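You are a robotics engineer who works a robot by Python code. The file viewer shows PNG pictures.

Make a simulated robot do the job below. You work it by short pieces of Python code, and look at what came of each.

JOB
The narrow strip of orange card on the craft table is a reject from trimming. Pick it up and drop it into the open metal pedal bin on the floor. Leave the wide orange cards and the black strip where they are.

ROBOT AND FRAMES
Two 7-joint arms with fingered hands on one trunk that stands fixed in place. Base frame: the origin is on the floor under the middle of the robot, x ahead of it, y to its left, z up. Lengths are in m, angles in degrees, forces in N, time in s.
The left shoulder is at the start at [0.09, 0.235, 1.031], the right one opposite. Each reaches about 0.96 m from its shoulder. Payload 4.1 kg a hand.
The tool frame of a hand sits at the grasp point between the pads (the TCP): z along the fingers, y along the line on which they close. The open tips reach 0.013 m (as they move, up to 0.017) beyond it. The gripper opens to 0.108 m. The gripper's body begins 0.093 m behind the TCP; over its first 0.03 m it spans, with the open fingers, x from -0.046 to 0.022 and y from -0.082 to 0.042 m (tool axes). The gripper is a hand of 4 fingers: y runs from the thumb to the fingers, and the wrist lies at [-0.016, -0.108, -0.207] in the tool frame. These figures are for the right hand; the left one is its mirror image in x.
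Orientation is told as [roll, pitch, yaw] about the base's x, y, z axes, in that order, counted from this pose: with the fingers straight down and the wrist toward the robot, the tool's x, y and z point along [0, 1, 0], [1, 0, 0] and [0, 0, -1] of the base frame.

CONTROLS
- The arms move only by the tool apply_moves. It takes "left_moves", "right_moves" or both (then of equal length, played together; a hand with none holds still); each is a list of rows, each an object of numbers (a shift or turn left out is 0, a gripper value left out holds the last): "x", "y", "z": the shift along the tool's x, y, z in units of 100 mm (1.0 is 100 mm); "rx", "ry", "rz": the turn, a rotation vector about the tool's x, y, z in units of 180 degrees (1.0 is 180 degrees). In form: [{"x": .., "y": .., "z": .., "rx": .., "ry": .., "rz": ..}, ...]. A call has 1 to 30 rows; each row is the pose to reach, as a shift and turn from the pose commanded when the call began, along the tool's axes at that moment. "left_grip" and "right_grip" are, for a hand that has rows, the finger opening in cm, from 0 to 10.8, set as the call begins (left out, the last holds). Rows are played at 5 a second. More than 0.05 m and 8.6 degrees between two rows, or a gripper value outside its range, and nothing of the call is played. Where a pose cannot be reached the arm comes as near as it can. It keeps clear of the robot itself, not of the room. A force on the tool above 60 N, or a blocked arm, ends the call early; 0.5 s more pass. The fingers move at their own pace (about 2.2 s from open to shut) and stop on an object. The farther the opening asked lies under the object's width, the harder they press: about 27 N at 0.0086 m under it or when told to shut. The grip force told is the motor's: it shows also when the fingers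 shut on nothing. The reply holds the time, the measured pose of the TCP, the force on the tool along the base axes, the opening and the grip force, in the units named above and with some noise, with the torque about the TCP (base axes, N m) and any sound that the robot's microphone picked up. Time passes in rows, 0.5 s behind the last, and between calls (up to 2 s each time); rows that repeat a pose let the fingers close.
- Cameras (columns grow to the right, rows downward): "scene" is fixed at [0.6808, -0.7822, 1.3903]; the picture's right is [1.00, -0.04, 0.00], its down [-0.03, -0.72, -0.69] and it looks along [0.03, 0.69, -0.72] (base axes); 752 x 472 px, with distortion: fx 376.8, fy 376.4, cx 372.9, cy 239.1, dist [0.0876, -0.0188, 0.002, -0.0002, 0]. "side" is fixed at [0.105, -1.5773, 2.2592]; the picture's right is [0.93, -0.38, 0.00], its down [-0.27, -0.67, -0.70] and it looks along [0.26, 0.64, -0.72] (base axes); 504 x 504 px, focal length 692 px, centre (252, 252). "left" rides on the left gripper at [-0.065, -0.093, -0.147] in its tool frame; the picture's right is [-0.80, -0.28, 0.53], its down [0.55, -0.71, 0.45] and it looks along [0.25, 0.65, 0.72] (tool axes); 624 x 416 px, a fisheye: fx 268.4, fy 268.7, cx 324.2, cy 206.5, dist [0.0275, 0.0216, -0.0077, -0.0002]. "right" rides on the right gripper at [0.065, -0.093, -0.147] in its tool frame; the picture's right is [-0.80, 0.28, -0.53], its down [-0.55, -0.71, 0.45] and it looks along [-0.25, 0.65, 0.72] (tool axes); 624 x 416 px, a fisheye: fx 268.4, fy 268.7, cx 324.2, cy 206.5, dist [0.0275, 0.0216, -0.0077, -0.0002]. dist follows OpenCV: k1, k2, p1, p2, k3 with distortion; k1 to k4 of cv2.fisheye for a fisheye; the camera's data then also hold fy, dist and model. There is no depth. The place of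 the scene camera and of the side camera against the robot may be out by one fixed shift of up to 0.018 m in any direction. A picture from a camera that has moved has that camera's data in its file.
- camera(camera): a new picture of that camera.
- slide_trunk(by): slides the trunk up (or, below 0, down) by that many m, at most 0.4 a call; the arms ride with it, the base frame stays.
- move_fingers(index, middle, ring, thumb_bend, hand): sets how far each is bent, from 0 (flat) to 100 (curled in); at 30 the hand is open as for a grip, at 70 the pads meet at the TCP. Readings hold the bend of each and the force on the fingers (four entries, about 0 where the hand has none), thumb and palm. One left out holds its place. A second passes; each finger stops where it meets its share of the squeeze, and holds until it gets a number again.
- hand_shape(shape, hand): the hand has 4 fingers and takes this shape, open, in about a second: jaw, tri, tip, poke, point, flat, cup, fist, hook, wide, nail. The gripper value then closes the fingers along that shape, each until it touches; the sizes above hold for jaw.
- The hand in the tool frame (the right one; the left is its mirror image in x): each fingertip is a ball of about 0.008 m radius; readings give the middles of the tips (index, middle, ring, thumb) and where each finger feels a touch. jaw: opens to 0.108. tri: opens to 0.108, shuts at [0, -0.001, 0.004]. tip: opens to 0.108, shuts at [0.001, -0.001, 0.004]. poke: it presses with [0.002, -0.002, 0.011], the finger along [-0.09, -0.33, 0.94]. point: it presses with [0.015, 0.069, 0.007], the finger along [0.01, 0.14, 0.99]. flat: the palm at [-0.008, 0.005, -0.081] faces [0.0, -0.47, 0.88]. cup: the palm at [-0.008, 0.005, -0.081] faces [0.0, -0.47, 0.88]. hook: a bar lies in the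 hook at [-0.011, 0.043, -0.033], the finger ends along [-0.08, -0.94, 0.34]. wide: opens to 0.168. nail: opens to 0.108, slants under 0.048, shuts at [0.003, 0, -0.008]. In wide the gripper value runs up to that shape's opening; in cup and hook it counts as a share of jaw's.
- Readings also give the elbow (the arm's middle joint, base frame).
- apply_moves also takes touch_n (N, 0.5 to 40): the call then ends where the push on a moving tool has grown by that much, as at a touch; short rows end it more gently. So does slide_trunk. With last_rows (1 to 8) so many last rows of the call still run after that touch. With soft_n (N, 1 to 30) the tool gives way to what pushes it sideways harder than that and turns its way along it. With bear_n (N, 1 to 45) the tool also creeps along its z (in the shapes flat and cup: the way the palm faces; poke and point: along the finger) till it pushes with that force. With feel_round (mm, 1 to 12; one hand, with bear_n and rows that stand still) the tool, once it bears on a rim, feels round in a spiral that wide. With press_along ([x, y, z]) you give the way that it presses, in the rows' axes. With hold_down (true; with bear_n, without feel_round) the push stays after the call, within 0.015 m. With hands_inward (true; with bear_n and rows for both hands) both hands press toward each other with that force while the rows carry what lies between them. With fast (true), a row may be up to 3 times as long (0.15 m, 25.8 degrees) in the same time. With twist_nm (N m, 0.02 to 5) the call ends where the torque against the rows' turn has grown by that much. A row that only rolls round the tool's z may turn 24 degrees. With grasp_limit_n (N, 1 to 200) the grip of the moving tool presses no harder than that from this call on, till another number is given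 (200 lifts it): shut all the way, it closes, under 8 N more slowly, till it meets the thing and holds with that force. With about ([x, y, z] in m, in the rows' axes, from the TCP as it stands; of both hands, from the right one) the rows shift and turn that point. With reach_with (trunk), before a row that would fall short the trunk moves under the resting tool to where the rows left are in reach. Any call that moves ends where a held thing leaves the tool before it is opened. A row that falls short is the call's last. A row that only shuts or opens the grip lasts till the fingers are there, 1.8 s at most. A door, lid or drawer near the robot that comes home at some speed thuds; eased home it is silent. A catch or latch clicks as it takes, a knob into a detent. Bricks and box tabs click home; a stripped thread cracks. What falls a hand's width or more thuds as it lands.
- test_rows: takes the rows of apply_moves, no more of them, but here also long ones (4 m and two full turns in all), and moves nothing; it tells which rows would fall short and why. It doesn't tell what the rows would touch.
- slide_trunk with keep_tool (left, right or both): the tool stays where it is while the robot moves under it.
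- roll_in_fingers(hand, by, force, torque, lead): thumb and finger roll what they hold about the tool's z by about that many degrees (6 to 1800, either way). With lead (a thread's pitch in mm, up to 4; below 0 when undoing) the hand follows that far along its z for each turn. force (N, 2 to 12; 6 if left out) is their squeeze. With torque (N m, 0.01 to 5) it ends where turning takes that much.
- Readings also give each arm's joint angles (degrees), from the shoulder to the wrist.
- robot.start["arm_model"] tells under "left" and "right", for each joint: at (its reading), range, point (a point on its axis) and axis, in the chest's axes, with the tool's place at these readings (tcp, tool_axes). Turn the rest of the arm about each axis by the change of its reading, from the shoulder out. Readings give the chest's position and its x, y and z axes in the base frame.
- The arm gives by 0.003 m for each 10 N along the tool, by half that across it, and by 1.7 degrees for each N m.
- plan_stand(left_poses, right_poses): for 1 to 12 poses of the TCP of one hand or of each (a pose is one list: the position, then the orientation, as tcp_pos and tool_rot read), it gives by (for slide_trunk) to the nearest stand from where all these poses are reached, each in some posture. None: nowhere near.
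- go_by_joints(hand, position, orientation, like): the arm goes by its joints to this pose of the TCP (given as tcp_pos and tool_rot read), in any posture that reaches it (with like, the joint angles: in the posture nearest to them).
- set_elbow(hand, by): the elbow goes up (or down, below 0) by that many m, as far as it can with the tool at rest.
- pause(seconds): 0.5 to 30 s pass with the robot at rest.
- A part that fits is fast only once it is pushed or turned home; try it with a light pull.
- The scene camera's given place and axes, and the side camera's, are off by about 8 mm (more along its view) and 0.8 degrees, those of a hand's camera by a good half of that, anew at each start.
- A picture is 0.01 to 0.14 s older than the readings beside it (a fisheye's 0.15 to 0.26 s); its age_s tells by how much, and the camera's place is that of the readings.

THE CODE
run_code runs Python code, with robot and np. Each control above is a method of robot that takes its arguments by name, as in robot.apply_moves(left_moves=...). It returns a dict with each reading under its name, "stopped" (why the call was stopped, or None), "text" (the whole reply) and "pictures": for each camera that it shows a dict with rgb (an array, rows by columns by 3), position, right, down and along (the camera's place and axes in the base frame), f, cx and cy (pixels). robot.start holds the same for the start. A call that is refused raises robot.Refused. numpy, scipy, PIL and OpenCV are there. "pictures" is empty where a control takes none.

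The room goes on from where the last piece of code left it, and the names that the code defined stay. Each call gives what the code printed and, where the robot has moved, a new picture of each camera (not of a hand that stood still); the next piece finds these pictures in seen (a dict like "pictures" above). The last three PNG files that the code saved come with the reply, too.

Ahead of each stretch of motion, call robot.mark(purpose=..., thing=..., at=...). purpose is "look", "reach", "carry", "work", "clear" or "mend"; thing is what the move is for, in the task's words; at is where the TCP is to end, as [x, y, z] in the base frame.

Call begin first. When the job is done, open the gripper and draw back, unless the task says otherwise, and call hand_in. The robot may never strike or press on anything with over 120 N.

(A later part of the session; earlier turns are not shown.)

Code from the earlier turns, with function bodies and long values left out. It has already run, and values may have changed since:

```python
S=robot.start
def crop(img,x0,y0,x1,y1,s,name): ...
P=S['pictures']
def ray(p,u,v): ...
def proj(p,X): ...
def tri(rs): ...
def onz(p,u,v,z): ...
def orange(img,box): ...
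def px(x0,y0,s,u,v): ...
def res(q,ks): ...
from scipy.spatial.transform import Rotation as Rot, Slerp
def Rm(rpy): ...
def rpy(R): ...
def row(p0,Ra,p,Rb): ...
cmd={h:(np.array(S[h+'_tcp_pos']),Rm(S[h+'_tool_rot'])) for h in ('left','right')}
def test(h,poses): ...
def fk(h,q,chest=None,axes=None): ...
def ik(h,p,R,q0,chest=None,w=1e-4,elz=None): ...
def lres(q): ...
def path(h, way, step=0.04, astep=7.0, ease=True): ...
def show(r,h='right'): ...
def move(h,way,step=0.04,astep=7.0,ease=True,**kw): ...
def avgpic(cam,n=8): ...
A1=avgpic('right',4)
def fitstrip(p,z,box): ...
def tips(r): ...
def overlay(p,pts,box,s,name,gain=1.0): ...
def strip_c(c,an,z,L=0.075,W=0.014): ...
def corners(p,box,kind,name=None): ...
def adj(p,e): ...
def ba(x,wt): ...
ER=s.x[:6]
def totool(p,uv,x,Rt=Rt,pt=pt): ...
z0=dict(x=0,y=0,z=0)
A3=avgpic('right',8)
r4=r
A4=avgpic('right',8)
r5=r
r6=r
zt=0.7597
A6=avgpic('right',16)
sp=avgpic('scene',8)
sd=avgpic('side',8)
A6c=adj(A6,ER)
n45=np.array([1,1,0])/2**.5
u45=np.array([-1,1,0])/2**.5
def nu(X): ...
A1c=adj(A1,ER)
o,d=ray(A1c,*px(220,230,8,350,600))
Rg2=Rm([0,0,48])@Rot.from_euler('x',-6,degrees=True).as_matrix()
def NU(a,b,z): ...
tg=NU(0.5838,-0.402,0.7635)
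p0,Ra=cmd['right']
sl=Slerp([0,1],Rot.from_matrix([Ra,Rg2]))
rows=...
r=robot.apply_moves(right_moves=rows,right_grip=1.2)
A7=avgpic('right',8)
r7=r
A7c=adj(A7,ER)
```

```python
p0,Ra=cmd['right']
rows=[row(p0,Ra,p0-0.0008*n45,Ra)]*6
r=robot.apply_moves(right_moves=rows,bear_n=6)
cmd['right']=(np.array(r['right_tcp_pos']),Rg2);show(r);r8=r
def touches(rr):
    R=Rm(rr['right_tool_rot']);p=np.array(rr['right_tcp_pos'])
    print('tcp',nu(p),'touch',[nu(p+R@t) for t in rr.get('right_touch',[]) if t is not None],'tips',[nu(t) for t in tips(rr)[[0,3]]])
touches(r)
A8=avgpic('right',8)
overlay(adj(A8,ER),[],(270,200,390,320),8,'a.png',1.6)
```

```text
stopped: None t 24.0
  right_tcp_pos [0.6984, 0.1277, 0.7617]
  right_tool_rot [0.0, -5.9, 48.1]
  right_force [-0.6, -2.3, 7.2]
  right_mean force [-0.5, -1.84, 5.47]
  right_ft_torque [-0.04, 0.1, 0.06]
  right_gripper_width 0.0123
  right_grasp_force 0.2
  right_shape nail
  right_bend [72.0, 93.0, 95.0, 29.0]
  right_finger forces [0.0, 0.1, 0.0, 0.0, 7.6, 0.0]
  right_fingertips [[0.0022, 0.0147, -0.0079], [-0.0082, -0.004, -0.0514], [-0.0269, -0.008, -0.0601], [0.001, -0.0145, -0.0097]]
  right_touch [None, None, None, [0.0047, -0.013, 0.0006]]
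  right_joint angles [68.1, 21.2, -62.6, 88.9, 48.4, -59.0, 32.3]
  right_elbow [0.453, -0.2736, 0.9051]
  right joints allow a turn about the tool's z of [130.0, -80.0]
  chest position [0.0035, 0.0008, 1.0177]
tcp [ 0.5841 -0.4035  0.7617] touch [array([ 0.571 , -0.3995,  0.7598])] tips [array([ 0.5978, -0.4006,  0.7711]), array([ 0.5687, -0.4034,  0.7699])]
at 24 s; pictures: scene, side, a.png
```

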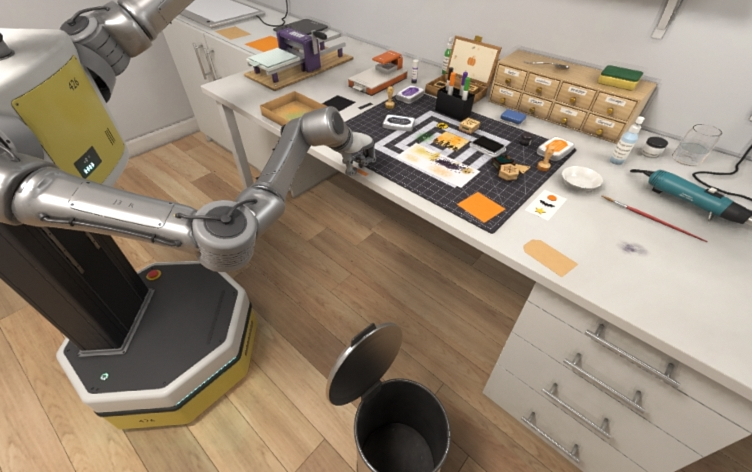

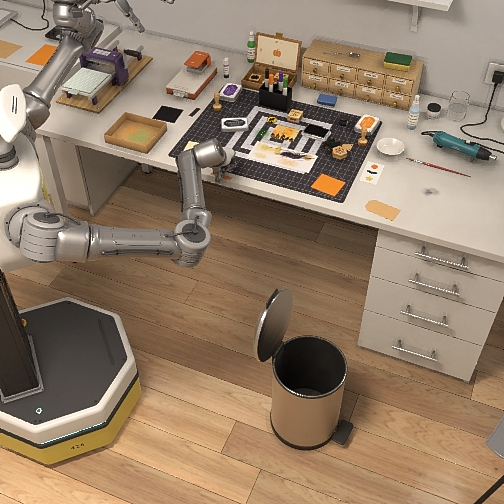

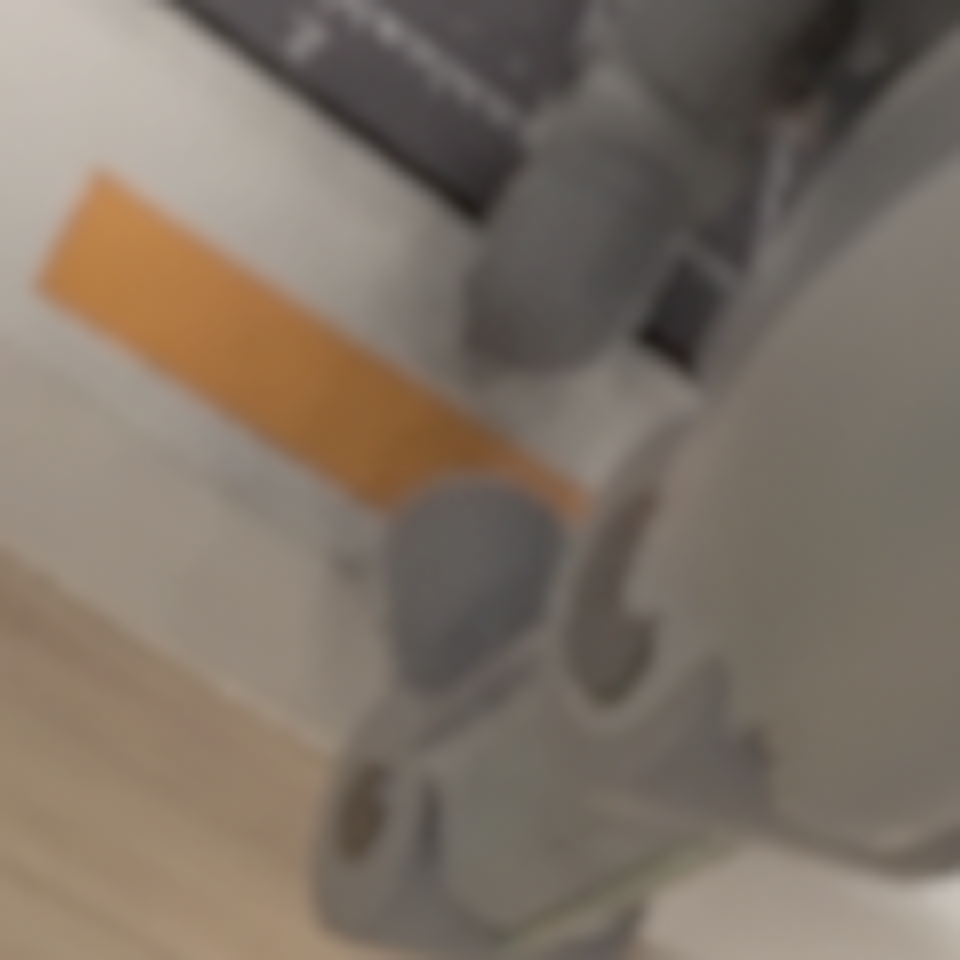

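```python
rows=[dict(rx=a/180,y=0.005) for a in (0.6,1.2,1.7,1.7,1.7,1.7)]
r=robot.apply_moves(right_moves=rows,right_grip=0.75,bear_n=7)
cmd['right']=(np.array(r['right_tcp_pos']),Rg2@Rot.from_euler('x',1.7,degrees=True).as_matrix());show(r);r9=r;touches(r)
A9=avgpic('right',8)
overlay(adj(A9,ER),[],(270,200,390,320),8,'a.png',1.6)
```

```text
stopped: stopped in row 5 (right hand): the held thing left the tool; the commanded pose is now the measured one t 25.4
  right_tcp_pos [0.6979, 0.1303, 0.7617]
  right_tool_rot [-0.1, -4.4, 48.2]
  right_force [-0.4, 0.2, 6.0]
  right_mean force [0.38, -1.0, 3.16]
  right_ft_torque [0.05, 0.0, -0.02]
  right_gripper_width 0.0073
  right_grasp_force 0.1
  right_shape nail
  right_bend [73.0, 93.0, 95.0, 30.0]
  right_finger forces [3.3, 0.1, 0.1, 0.0, 2.2, 0.0]
  right_fingertips [[0.0032, 0.0114, -0.0068], [-0.0091, -0.0037, -0.0512], [-0.0264, -0.0071, -0.0598], [0.0024, -0.0119, -0.0089]]
  right_touch [[0.0075, 0.0075, 0.0007], None, None, [0.0079, -0.008, 0.0]]
  right_joint angles [69.0, 20.8, -62.8, 88.0, 49.9, -60.1, 31.7]
  right_elbow [0.4555, -0.2685, 0.9123]
  right joints allow a turn about the tool's z of [120.0, -70.0]
  chest position [0.0039, 0.0013, 1.0177]
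tcp [ 0.5856 -0.4014  0.7617] touch [array([ 0.5927, -0.3934,  0.7616]), array([ 0.5772, -0.3939,  0.7611])] tips [array([ 0.5963, -0.3975,  0.7693]), array([ 0.573 , -0.3996,  0.7697])]
at 25 s; pictures: scene, right, side, a.png
```

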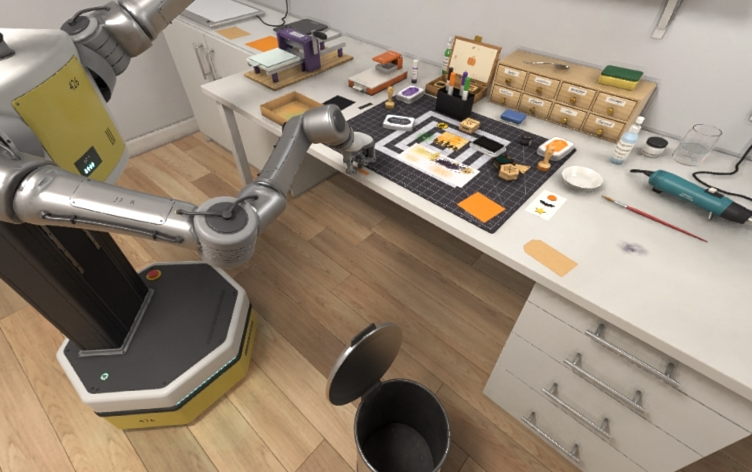

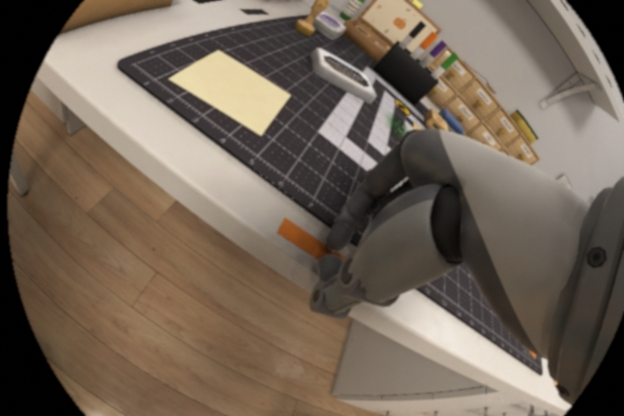

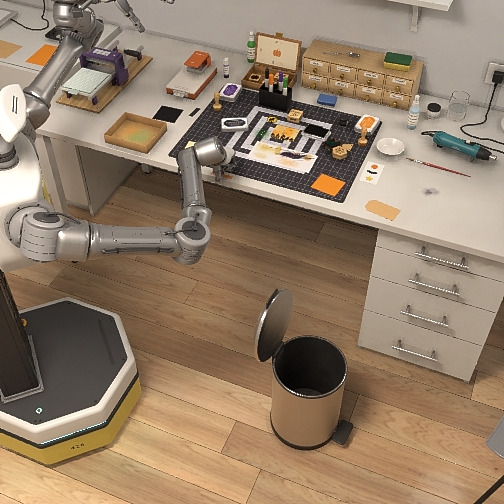

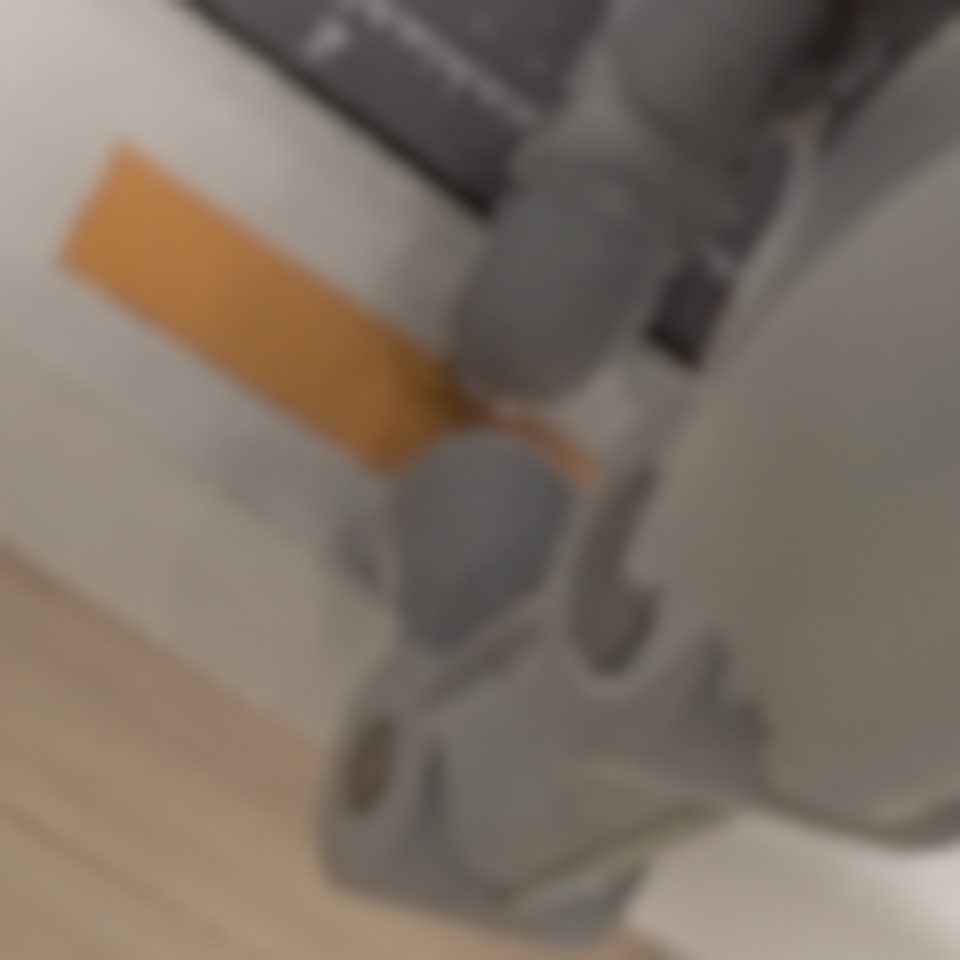

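```python
A9=avgpic('right',24);A9c=adj(A9,ER)
for nm,q in dict(FL=(56,262),BL=(122,138),B2=(440,367),B3=(598,468),F2=(385,476),m1=(185,3),m2=(485,220)).items():
    X=onz(A9c,*px(270,200,8,*q),zt);print(nm,nu(X))
print(A9['position'],A8['position'],A6['position'],A4['position'])
def camtcp(p):
    # TCP from the averaged camera pose
    M=np.array([p['right'],p['down'],p['along']]).T
    Mt=np.array([P['right'][k] for k in('right','down','along')]).T
    R0_=Rm(S['right_tool_rot']);Rr=M@np.linalg.inv(Mt)@R0_
    off=R0_.T@(P['right']['position']-np.array(S['right_tcp_pos']))
    return p['position']-Rr@off
for A in (A3,A4,A6,A7,A8,A9): print(nu(camtcp(A)))
Rr=Rm(r9['right_tool_rot']);pp=np.array(r9['right_tcp_pos'])
overlay(A9c,[pp+Rr@t for t in r9['right_touch'] if t is not None],(305,225,355,285),16,'a.png',1.8)
```

```text
FL [ 0.5798 -0.3609  0.7597]
BL [ 0.5942 -0.3606  0.7597]
B2 [ 0.5937 -0.3947  0.7597]
B3 [ 0.5944 -0.4124  0.7597]
F2 [ 0.5806 -0.3935  0.7597]
m1 [ 0.6111 -0.3595  0.7597]
m2 [ 0.6112 -0.3936  0.7597]
[0.5786 0.0961 0.9011] [0.576  0.0918 0.8993] [0.5801 0.1073 0.9044] [0.5836 0.1104 0.9079]
[ 0.5895 -0.3947  0.7638]
[ 0.5893 -0.3938  0.7608]
[ 0.5891 -0.3935  0.7604]
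[ 0.5851 -0.4016  0.7644]
[ 0.584  -0.4029  0.7626]
[ 0.5852 -0.4021  0.7616]
at 25 s; pictures: a.png
```

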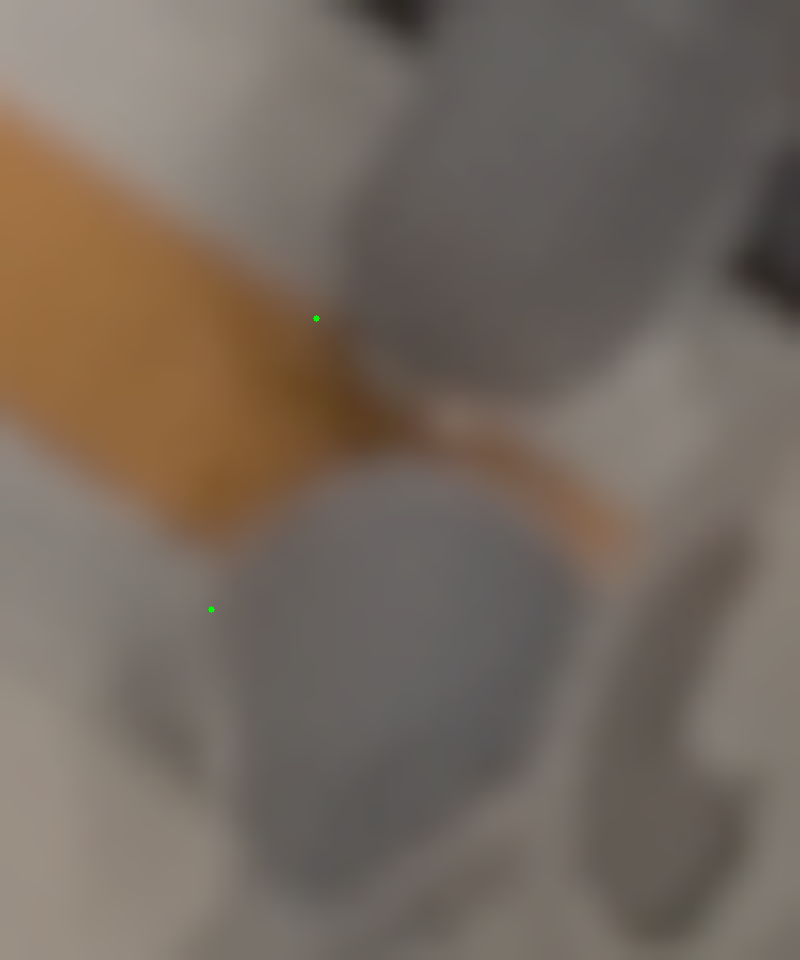

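```python
cmd['right']=(np.array(r9['right_tcp_pos']),Rm(r9['right_tool_rot']))
rows=[dict(rx=-a/180) for a in (0.4,0.8,1,1,1,1)]
r=robot.apply_moves(right_moves=rows,right_grip=0,grasp_limit_n=5,bear_n=6)
cmd['right']=(np.array(r['right_tcp_pos']),Rm(r['right_tool_rot']));show(r);r10=r;touches(r)
A10=avgpic('right',12)
overlay(adj(A10,ER),[],(270,200,400,320),8,'a.png',1.6)
overlay(avgpic('scene',8),[],(330,135,390,190),14,'b.png',1.0)
```

```text
stopped: None t 27.1
  right_tcp_pos [0.6982, 0.1299, 0.7612]
  right_tool_rot [-0.2, -5.2, 48.1]
  right_force [0.1, -0.5, 6.3]
  right_mean force [-0.45, -0.36, 5.16]
  right_ft_torque [0.03, 0.01, 0.0]
  right_gripper_width 0.0001
  right_grasp_force 4.8
  right_shape nail
  right_bend [74.0, 99.0, 100.0, 29.0]
  right_finger forces [9.8, 0.0, 0.0, 0.0, 0.1, 0.0]
  right_fingertips [[0.0037, 0.005, -0.0079], [-0.0085, -0.0032, -0.0612], [-0.0273, -0.0064, -0.0695], [0.0024, -0.0073, -0.0081]]
  right_touch [[0.005, 0.0, -0.0042], None, None, None]
  right_joint angles [68.5, 21.0, -62.7, 88.4, 49.1, -59.5, 31.9]
  right_elbow [0.4515, -0.2673, 0.9055]
  right joints allow a turn about the tool's z of [120.0, -70.0]
  chest position [0.0037, 0.0011, 1.0177]
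tcp [ 0.5856 -0.4018  0.7612] touch [array([ 0.5849, -0.3969,  0.7654])] tips [array([ 0.5896, -0.3979,  0.7695]), array([ 0.5774, -0.3999,  0.7686])]
at 27 s; pictures: scene, right, side, a.png, b.png
```

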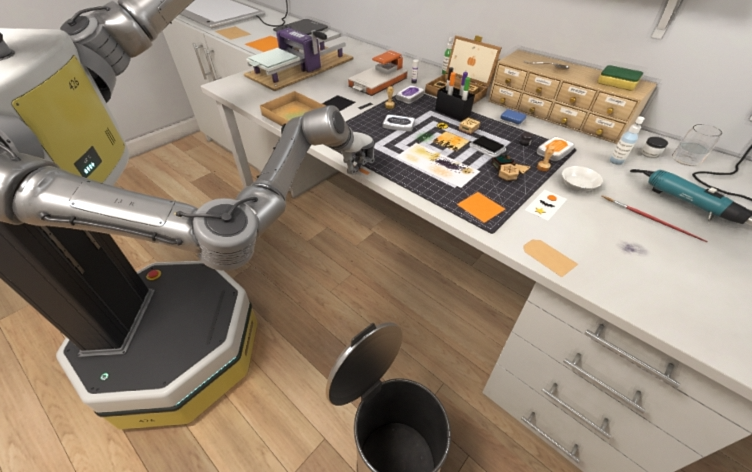

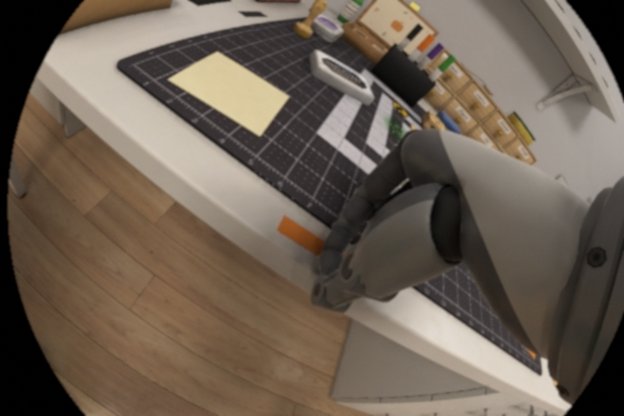

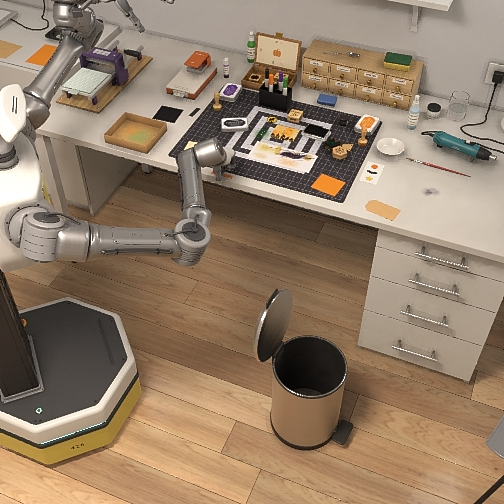

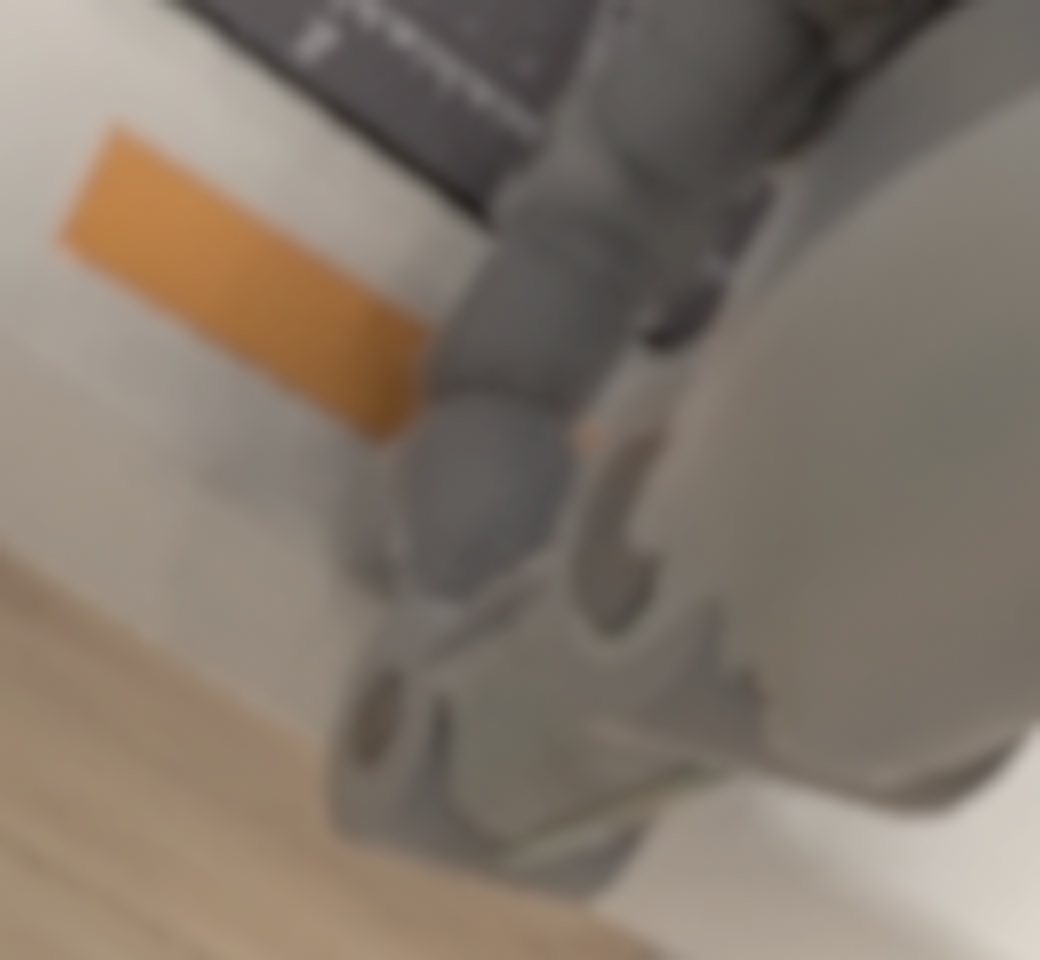

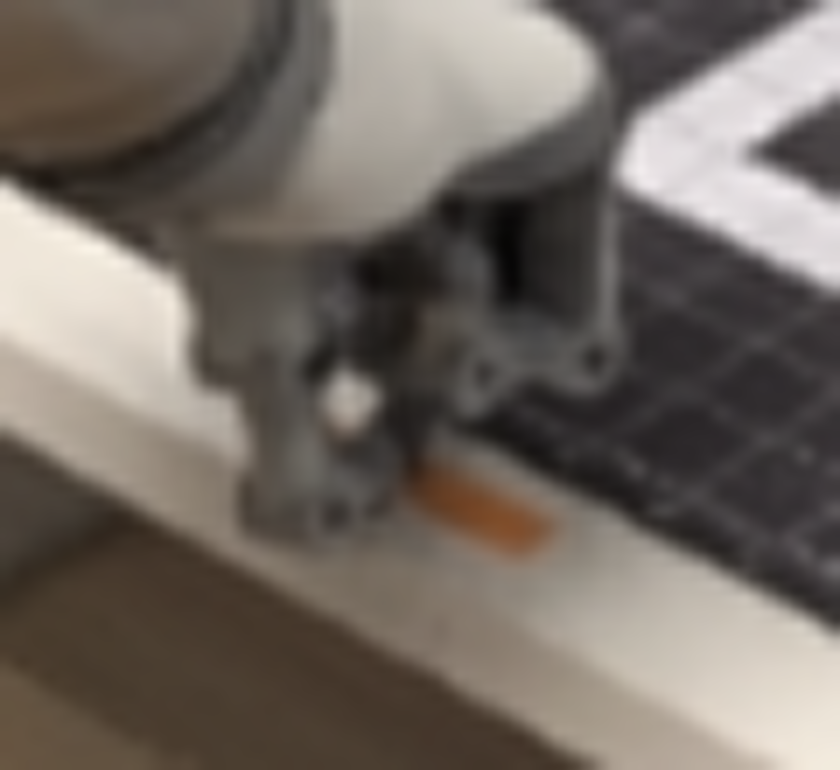

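```python
p0,Ra=cmd['right'];tg=p0+[0,0,0.02]
robot.mark(purpose='mend',thing='narrow strip of orange card',at=[float(v) for v in tg])
r=move('right',[(tg,Ra)],step=0.008,ease=False);show(r);r11=r
A11=avgpic('right',12)
overlay(adj(A11,ER),[],(250,210,390,340),7,'a.png',1.5)
overlay(avgpic('scene',8),[],(330,135,390,190),14,'b.png',1.0)
```

```text
stopped: None t 28.1
  right_tcp_pos [0.6977, 0.129, 0.7772]
  right_tool_rot [-0.2, -5.1, 48.2]
  right_force [1.0, 1.1, 1.0]
  right_ft_torque [0.0, -0.02, 0.05]
  right_gripper_width 0.0001
  right_grasp_force 4.8
  right_shape nail
  right_bend [74.0, 100.0, 100.0, 29.0]
  right_finger forces [0.1, 0.0, 0.0, 0.0, 0.1, 0.0]
  right_fingertips [[0.003, 0.0042, -0.0076], [-0.0085, -0.0032, -0.0612], [-0.0273, -0.0064, -0.0695], [0.0024, -0.0073, -0.0081]]
  right_joint angles [69.7, 21.5, -61.8, 89.4, 50.3, -61.1, 32.1]
  right_elbow [0.4569, -0.2708, 0.9138]
  right joints allow a turn about the tool's z of [130.0, -80.0]
  chest position [0.004, 0.0003, 1.0172]
at 28 s; pictures: scene, right, side, a.png, b.png
```

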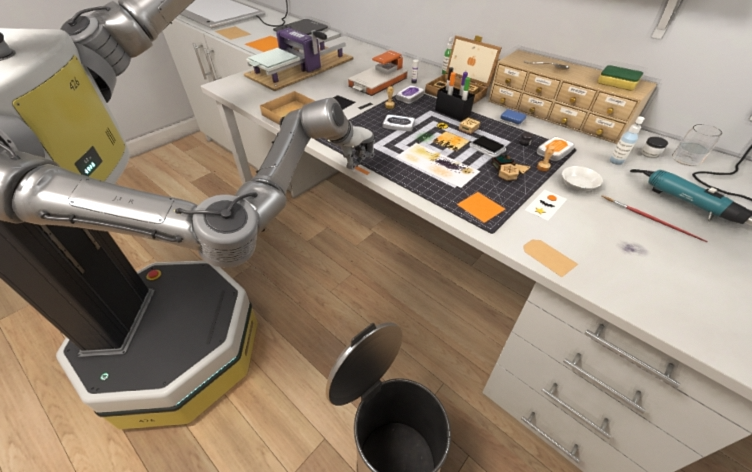

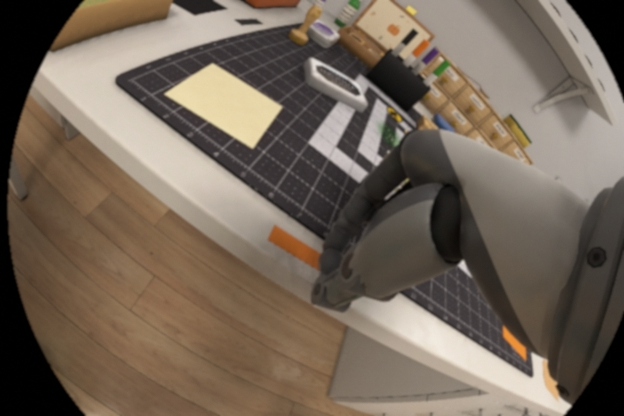

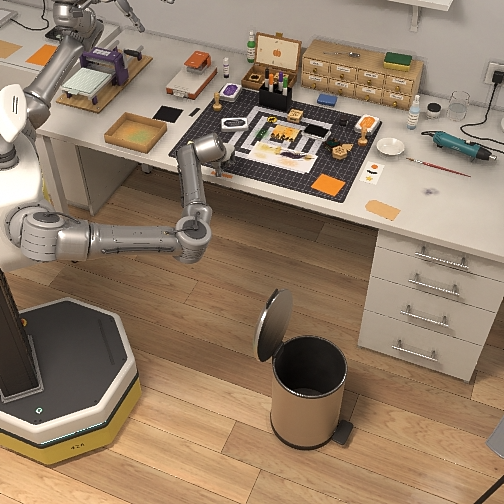

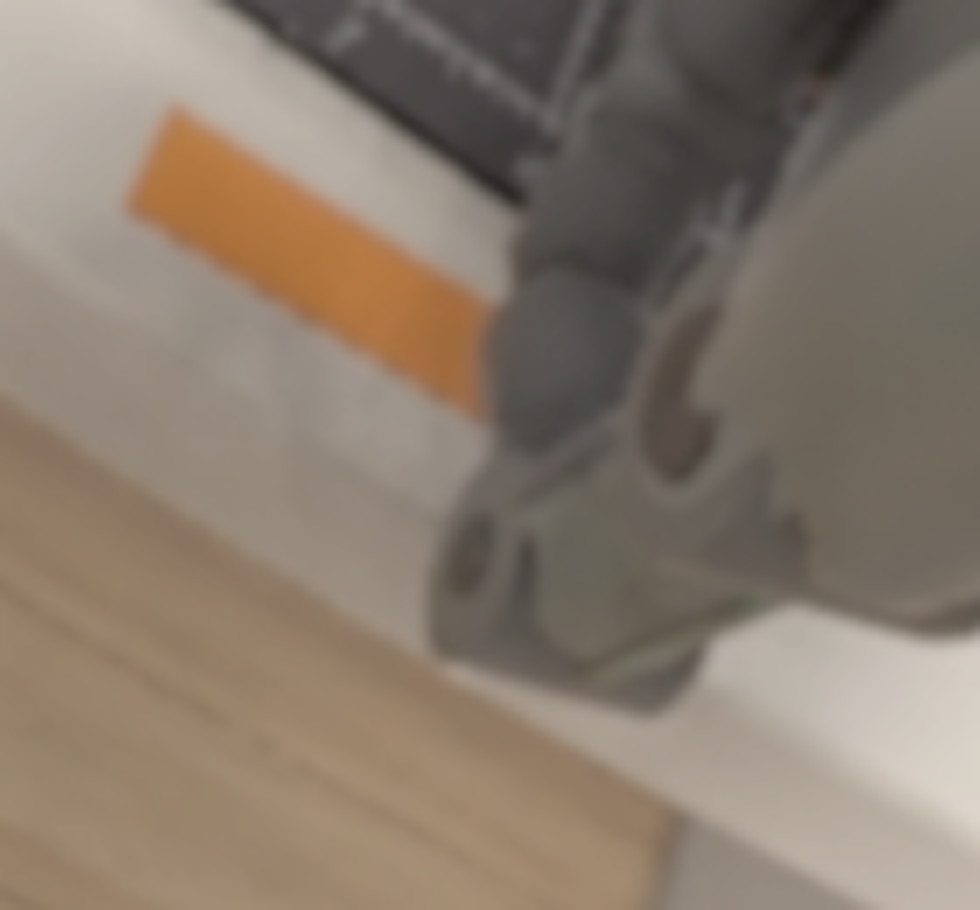

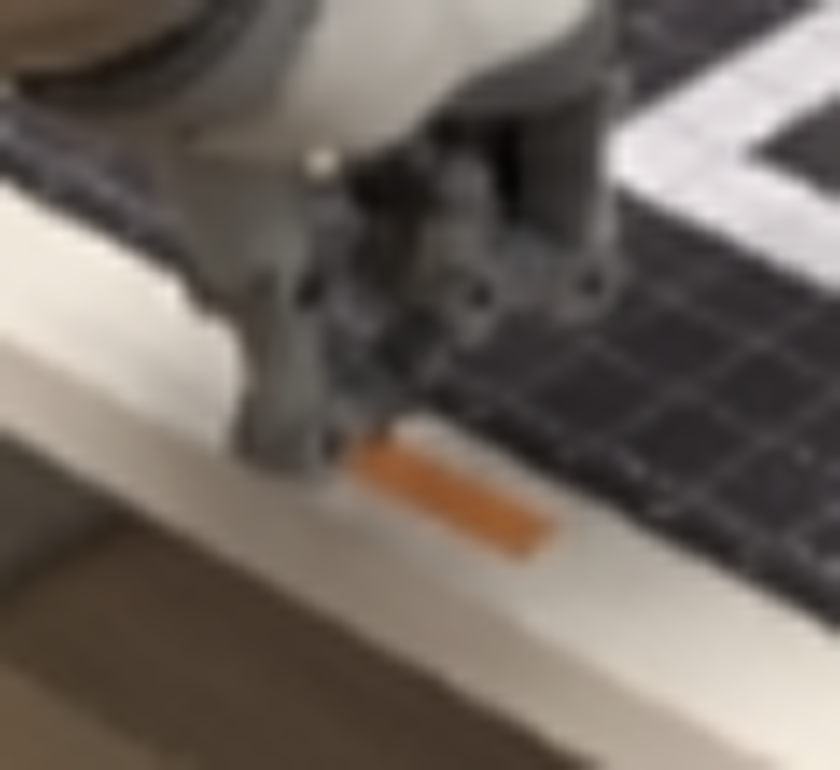

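```python
A11c=adj(A11,ER)
for nm,q in dict(FL=(123,208),BL=(175,101),B2=(490,303),F2=(485,424),e1=(0,238),e2=(430,520),e3=(740,700),m1=(222,3),m2=(520,207)).items():
    X=onz(A11c,*px(250,210,7,*q),zt);print(nm,nu(X))
def tcp_for(pt_world,R,pt_tool): return np.array(pt_world)-R@np.array(pt_tool)
padmid=np.array([0,0.0617,0.004])
Ra_=Rm([0,-22,47]);pa=tcp_for(NU(0.5885,-0.383,0.768),Ra_,padmid)
Rb_=Rm([0,-22,2]);pb=tcp_for(NU(0.588,-0.383,0.768),Rb_,padmid)
pin=NU(0.555,-0.416,0.761)
print(pa,pb)
qn=np.array(r11['right_joint angles']);q=qn
for p,R in ((pa,Ra_),(pb,Rb_)):
    q,e,pts=ik('right',p,R,q);print(q.round(0),round(e,4),pts[3],pts[5])
for yaw in (45,65,85):
  for pit in (-80,-90):
    q2=q
    for s in np.linspace(0.1,1,10):
        R=Slerp([0,1],Rot.from_matrix([Rb_,Rm([0,pit,yaw])]))(s).as_matrix()
        q2,e,pts=ik('right',pb+(pin-pb)*s,R,q2,w=1e-3)
    print(yaw,pit,q2.round(0),round(e,4),pts[3],pts[5])
    print(test('right',[(pa,[0,-22,47]),(pb,[0,-22,2]),(pin-0.05*n45,[0,pit,yaw]),(pin,[0,pit,yaw])]).split('\n')[0])
```

```text
FL [ 0.5817 -0.3617  0.7597]
BL [ 0.5963 -0.3609  0.7597]
B2 [ 0.5981 -0.4012  0.7597]
F2 [ 0.5844 -0.4056  0.7597]
e1 [ 0.5708 -0.353   0.7597]
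e2 [ 0.5709 -0.4036  0.7597]
e3 [ 0.5717 -0.4446  0.7597]
m1 [ 0.611  -0.3599  0.7597]
m2 [ 0.6119 -0.4005  0.7597]
[0.6469 0.1024 0.7486] [0.6279 0.1429 0.7486]
[ 50.  25. -58. 106.  24. -53.  38.] 0.0 [ 0.3885 -0.331   0.8088] [ 0.5374 -0.0387  0.8999]
[ 49.   2. -62.  94. -12. -93.  72.] 0.0 [ 0.3692 -0.1803  0.7727] [0.4507 0.1206 0.8999]
45 -80 [  53.   27.  -78.   69. -104.  -51.  168.] 0.0 [ 0.3958 -0.3382  0.8228] [ 0.5407 -0.0705  0.6903]
every row is in reach
45 -90 [ 62.  22. -99.  59. -90. -76. 172.] 0.0018 [ 0.425  -0.2922  0.8537] [ 0.5501 -0.0589  0.6536]
every row is in reach
65 -80 [ 30.   1. -22.  59. -34.  49.  55.] 0.0 [ 0.289  -0.2132  0.6995] [ 0.6072 -0.1102  0.6903]
every row is in reach
65 -90 [  69.   26. -107.   68.  -90.  -75.  172.] 0.081 [ 0.4417 -0.3096  0.8986] [ 0.5354 -0.0766  0.6817]
every row is in reach
85 -80 [ 47.   8. -45.  38.  -9.  70.  55.] 0.0 [ 0.3741 -0.2312  0.772 ] [ 0.6833 -0.1248  0.6903]
every row is in reach
85 -90 [ 52.  -1. -40.  16.  -5.  88.  51.] 0.0001 [ 0.3827 -0.1645  0.793 ] [ 0.6846 -0.1092  0.6528]
every row is in reach
at 28 s; pictures: scene, side
```

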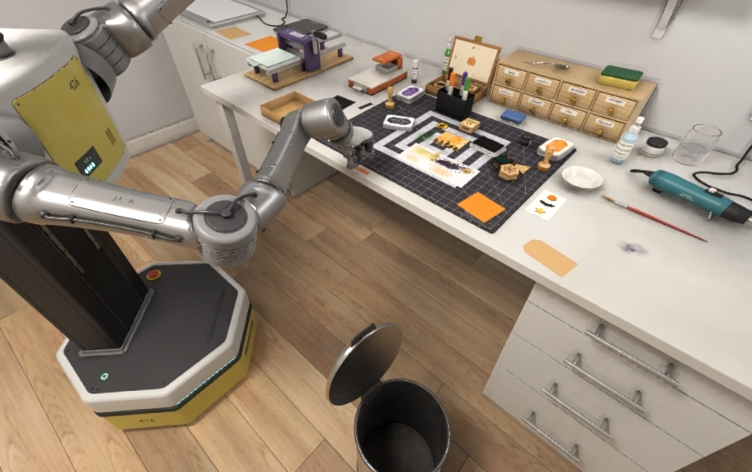

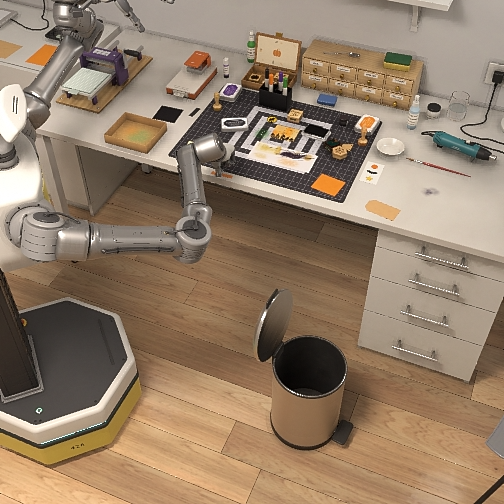

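```python
Ra_=Rm([0,-22,48]);pa=tcp_for(NU(0.590,-0.3815,0.768),Ra_,padmid)
tg=pa+[0,0,0.026]
robot.mark(purpose='reach',thing='narrow strip of orange card',at=[float(v) for v in pa])
r=move('right',[((cmd['right'][0]+tg)/2+[0,0,0.008],Rm([0,-13,48])),(tg,Ra_)],step=0.02,astep=5,right_grip=3)
r=robot.hand_shape(shape='tri',hand='right');show(r);r12=r
print([nu(t) for t in tips(r12)])
A12=avgpic('right',12)
overlay(adj(A12,ER),tips(r12),(250,130,450,330),5,'a.png',1.5)
```

```text
stopped: None t 30.7
  right_tcp_pos [0.6466, 0.1025, 0.7702]
  right_tool_rot [0.1, -22.1, 48.0]
  right_force [-0.4, 0.2, -0.5]
  right_ft_torque [0.03, 0.02, 0.02]
  right_gripper_width 0.1006
  right_grasp_force 0.0
  right_shape tri
  right_bend [32.0, 33.0, 95.0, 33.0]
  right_finger forces [0.0, 0.0, 0.0, 0.0, 0.1, 0.0]
  right_fingertips [[0.0079, 0.0601, 0.0047], [-0.0097, 0.0576, 0.0041], [-0.0268, -0.0072, -0.0593], [-0.0072, -0.0596, 0.0019]]
  right_joint angles [53.1, 27.6, -59.0, 108.2, 26.3, -53.0, 40.8]
  right_elbow [0.4017, -0.3397, 0.8328]
  chest position [0.0037, -0.0, 1.0172]
[array([ 0.5866, -0.3738,  0.7885]), array([ 0.585 , -0.3915,  0.7881]), array([ 0.5022, -0.4131,  0.8224]), array([ 0.4756, -0.3948,  0.746 ])]
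at 31 s; pictures: scene, right, side, a.png
```

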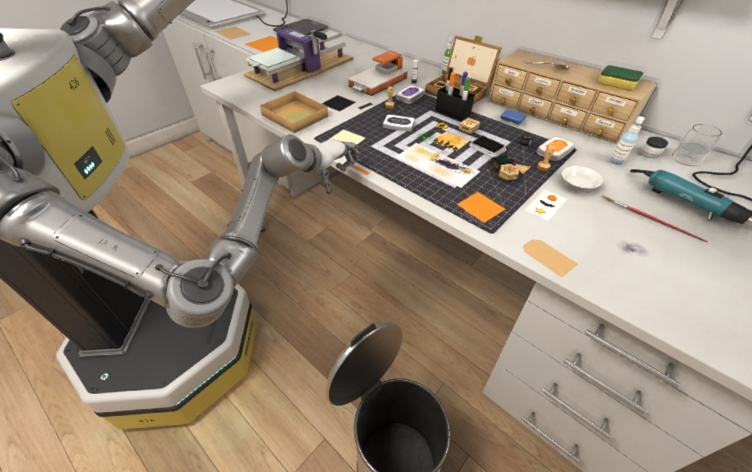

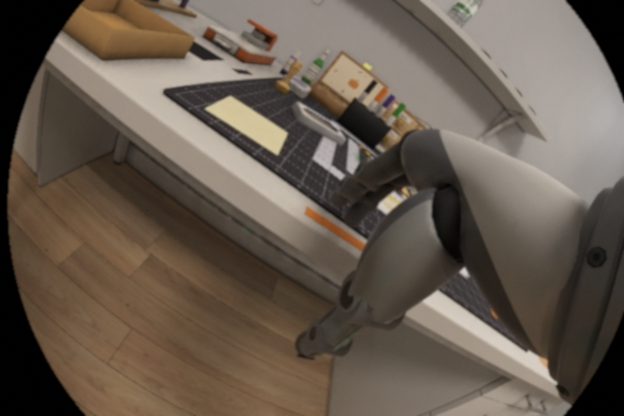

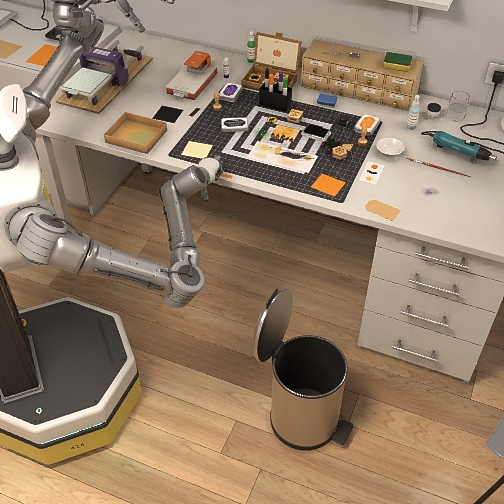

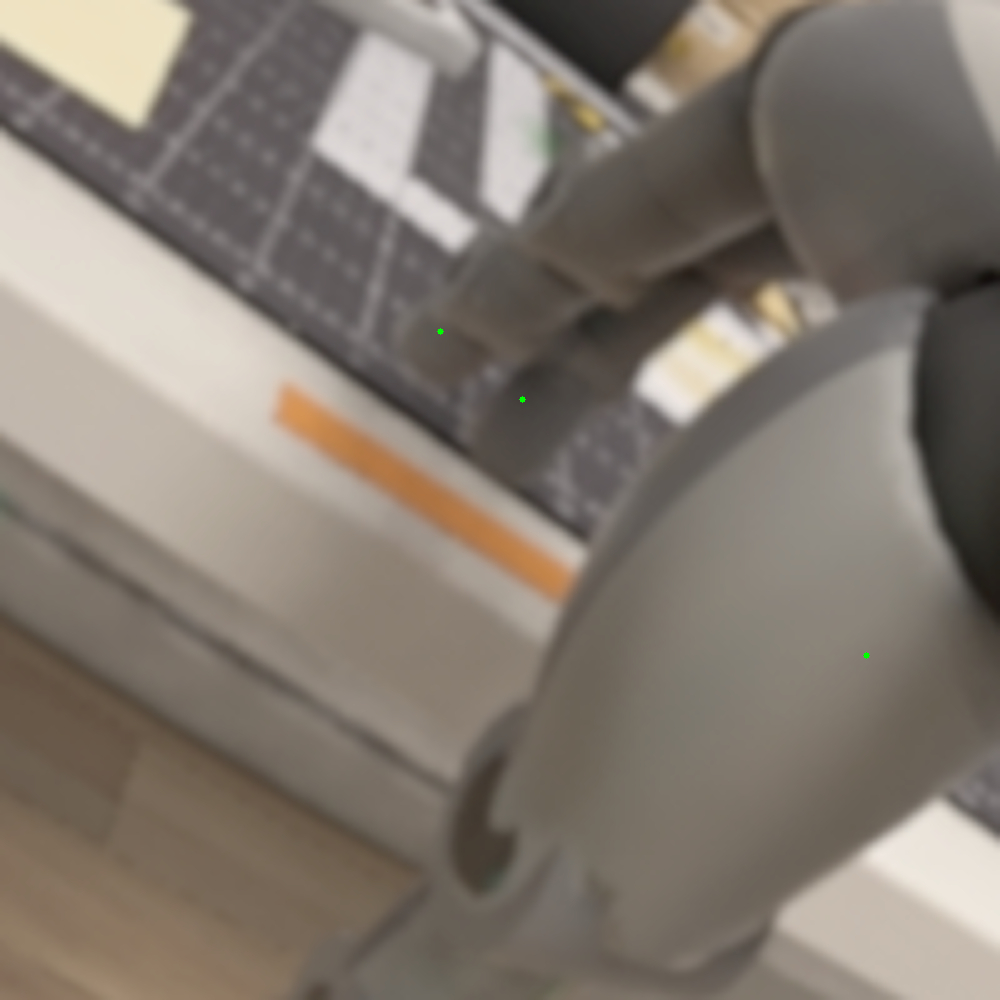

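```python
A12c=adj(A12,ER)
print([nu(onz(A12c,*px(250,130,5,*q),zt)) for q in ((272,422),(285,380),(560,603),(580,570))])
cmd['right']=(np.array(r12['right_tcp_pos']),Ra_)
tg=cmd['right'][0]+0.003*n45+0.001*u45+[0,0,-0.015]
r=move('right',[(tg,Ra_)],step=0.008)
print(r['right_gripper_width'],[nu(t) for t in tips(r)[:2]])
T=tips(r);err=0.5902-np.mean([n45@T[0],n45@T[1]]);print('err',err)
p0,Ra=cmd['right']
dn=lambda R:[float(v) for v in R.T@np.array([0,0,-1.])]
r=robot.apply_moves(right_moves=[row(p0,Ra,p0+np.clip(err,-0.003,0.003)*n45,Ra)]*6,bear_n=3,press_along=dn(Ra))
cmd['right']=(np.array(r['right_tcp_pos']),Ra_);show(r);r13=r;touches(r);print([nu(t) for t in tips(r)[:2]])
A13=avgpic('right',12)
overlay(adj(A13,ER),[],(290,160,390,260),10,'a.png',1.5)
```

```text
[array([ 0.5812, -0.3611,  0.7597]), array([ 0.5962, -0.3608,  0.7597]), array([ 0.586 , -0.4243,  0.7597]), array([ 0.6012, -0.4298,  0.7597])]
0.1042 [array([ 0.5912, -0.3731,  0.7757]), array([ 0.5926, -0.3899,  0.776 ])]
err -0.0017157117029226177
stopped: None t 33.5
  right_tcp_pos [0.6472, 0.1052, 0.7478]
  right_tool_rot [0.2, -22.1, 48.0]
  right_force [0.5, 0.0, 0.3]
  right_mean force [0.01, -0.11, -0.03]
  right_ft_torque [0.01, -0.02, 0.01]
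  right_gripper_width 0.1042
  right_grasp_force 0.1
  right_shape tri
  right_bend [31.0, 30.0, 95.0, 30.0]
  right_finger forces [0.1, 0.1, 0.0, 0.0, 0.0, 0.0]
  right_fingertips [[0.0081, 0.0617, 0.0039], [-0.0087, 0.0623, 0.0038], [-0.0268, -0.0072, -0.0593], [-0.0068, -0.0609, 0.0019]]
  right_joint angles [51.3, 26.5, -59.7, 106.1, 24.4, -51.0, 40.1]
  right_elbow [0.3927, -0.3374, 0.8202]
  right joints allow a turn about the tool's z of [100.0, -40.0]
  chest position [0.0036, -0.0, 1.0173]
tcp [ 0.532  -0.3833  0.7478] touch [] tips [array([ 0.5901, -0.3721,  0.7674]), array([ 0.4768, -0.393 ,  0.7231])]
[array([ 0.5901, -0.3721,  0.7674]), array([ 0.5916, -0.3888,  0.7677])]
at 34 s; pictures: scene, right, side, a.png
```

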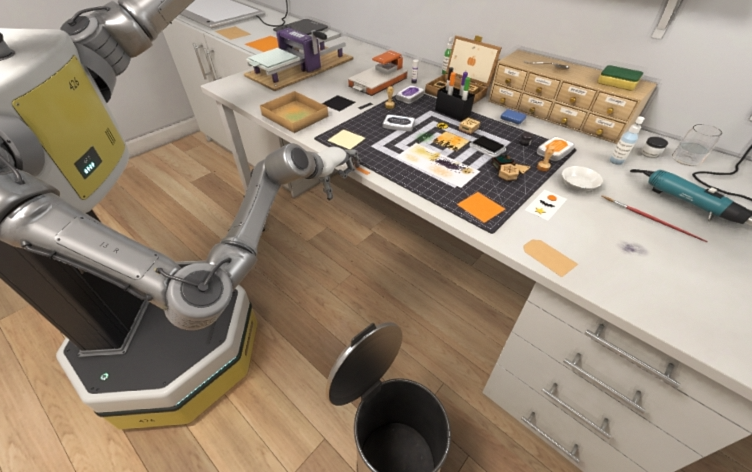

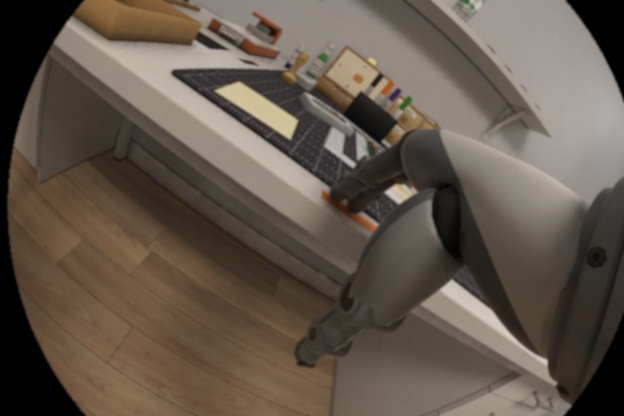

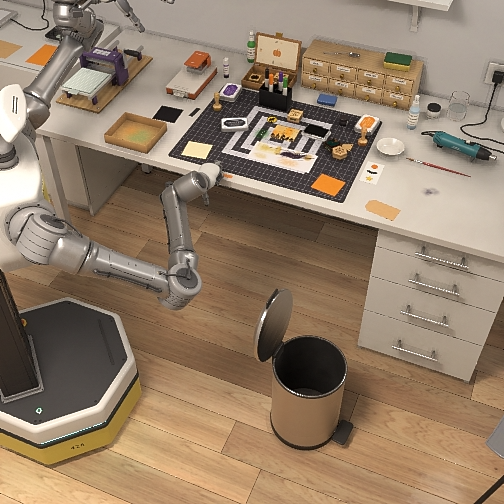

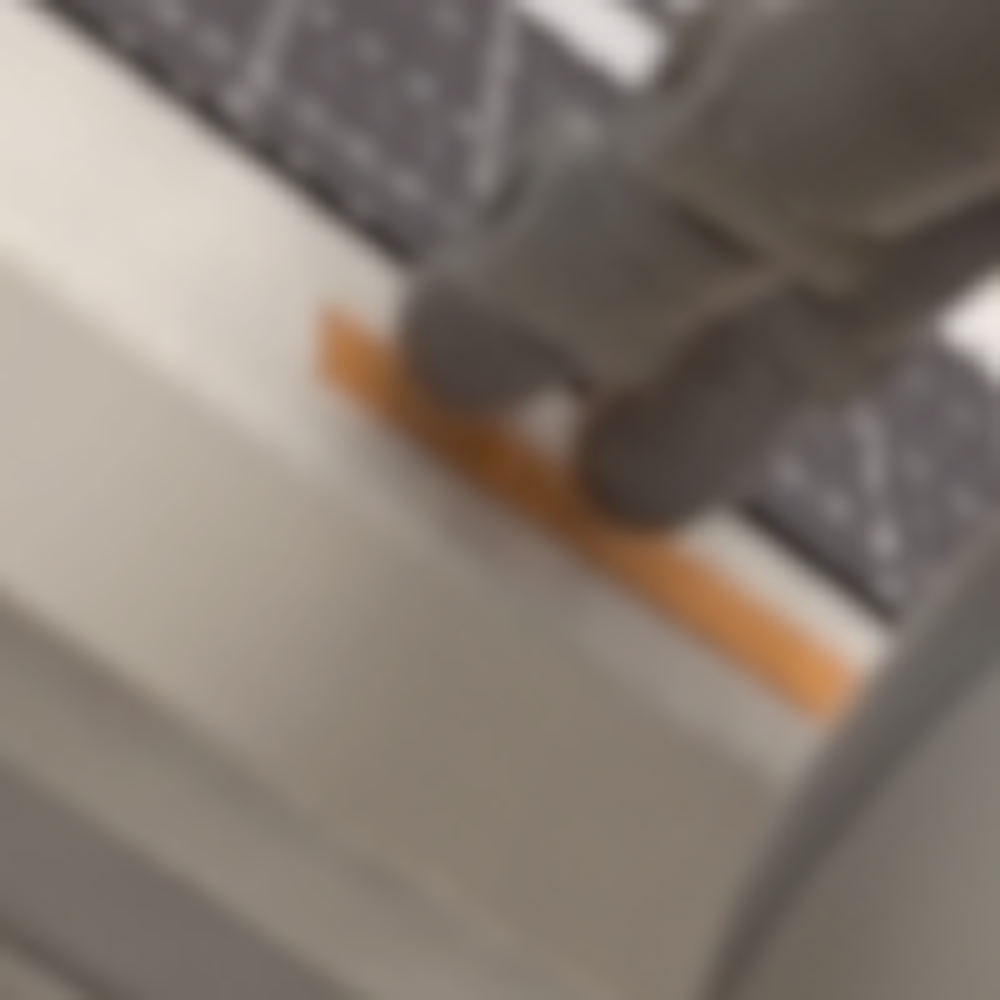

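```python
r=robot.apply_moves(right_moves=[z0]*5,bear_n=4,press_along=dn(Ra_))
cmd['right']=(np.array(r['right_tcp_pos']),Ra_);show(r);r14=r;touches(r);print([nu(t) for t in tips(r)[:2]])
```

```text
stopped: None t 35.0
  right_tcp_pos [0.6483, 0.1041, 0.7462]
  right_tool_rot [0.2, -22.6, 47.9]
  right_force [1.3, 0.4, 5.4]
  right_mean force [-0.27, -0.34, 2.86]
  right_ft_torque [0.2, -0.17, -0.04]
  right_gripper_width 0.1059
  right_grasp_force 0.0
  right_shape tri
  right_bend [30.0, 30.0, 95.0, 30.0]
  right_finger forces [2.7, 2.2, 0.1, 0.1, 0.0, 0.0]
  right_fingertips [[0.0104, 0.0596, 0.0048], [-0.0099, 0.0619, 0.0043], [-0.0268, -0.0072, -0.0593], [-0.0068, -0.0609, 0.0019]]
  right_touch [[0.0099, 0.0577, 0.01], [-0.0105, 0.0625, 0.0108], None, None]
  right_joint angles [50.7, 26.4, -59.6, 106.1, 23.5, -50.5, 40.1]
  right_elbow [0.3937, -0.335, 0.8172]
  right joints allow a turn about the tool's z of [100.0, -40.0]
  chest position [0.0044, 0.0015, 1.0156]
tcp [ 0.532  -0.3848  0.7462] touch [array([ 0.5886, -0.372 ,  0.7592]), array([ 0.5943, -0.3921,  0.7602])] tips [array([ 0.5883, -0.3715,  0.7647]), array([ 0.477 , -0.3944,  0.721 ])]
[array([ 0.5883, -0.3715,  0.7647]), array([ 0.5913, -0.3917,  0.766 ])]
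at 35 s; pictures: scene, side
```

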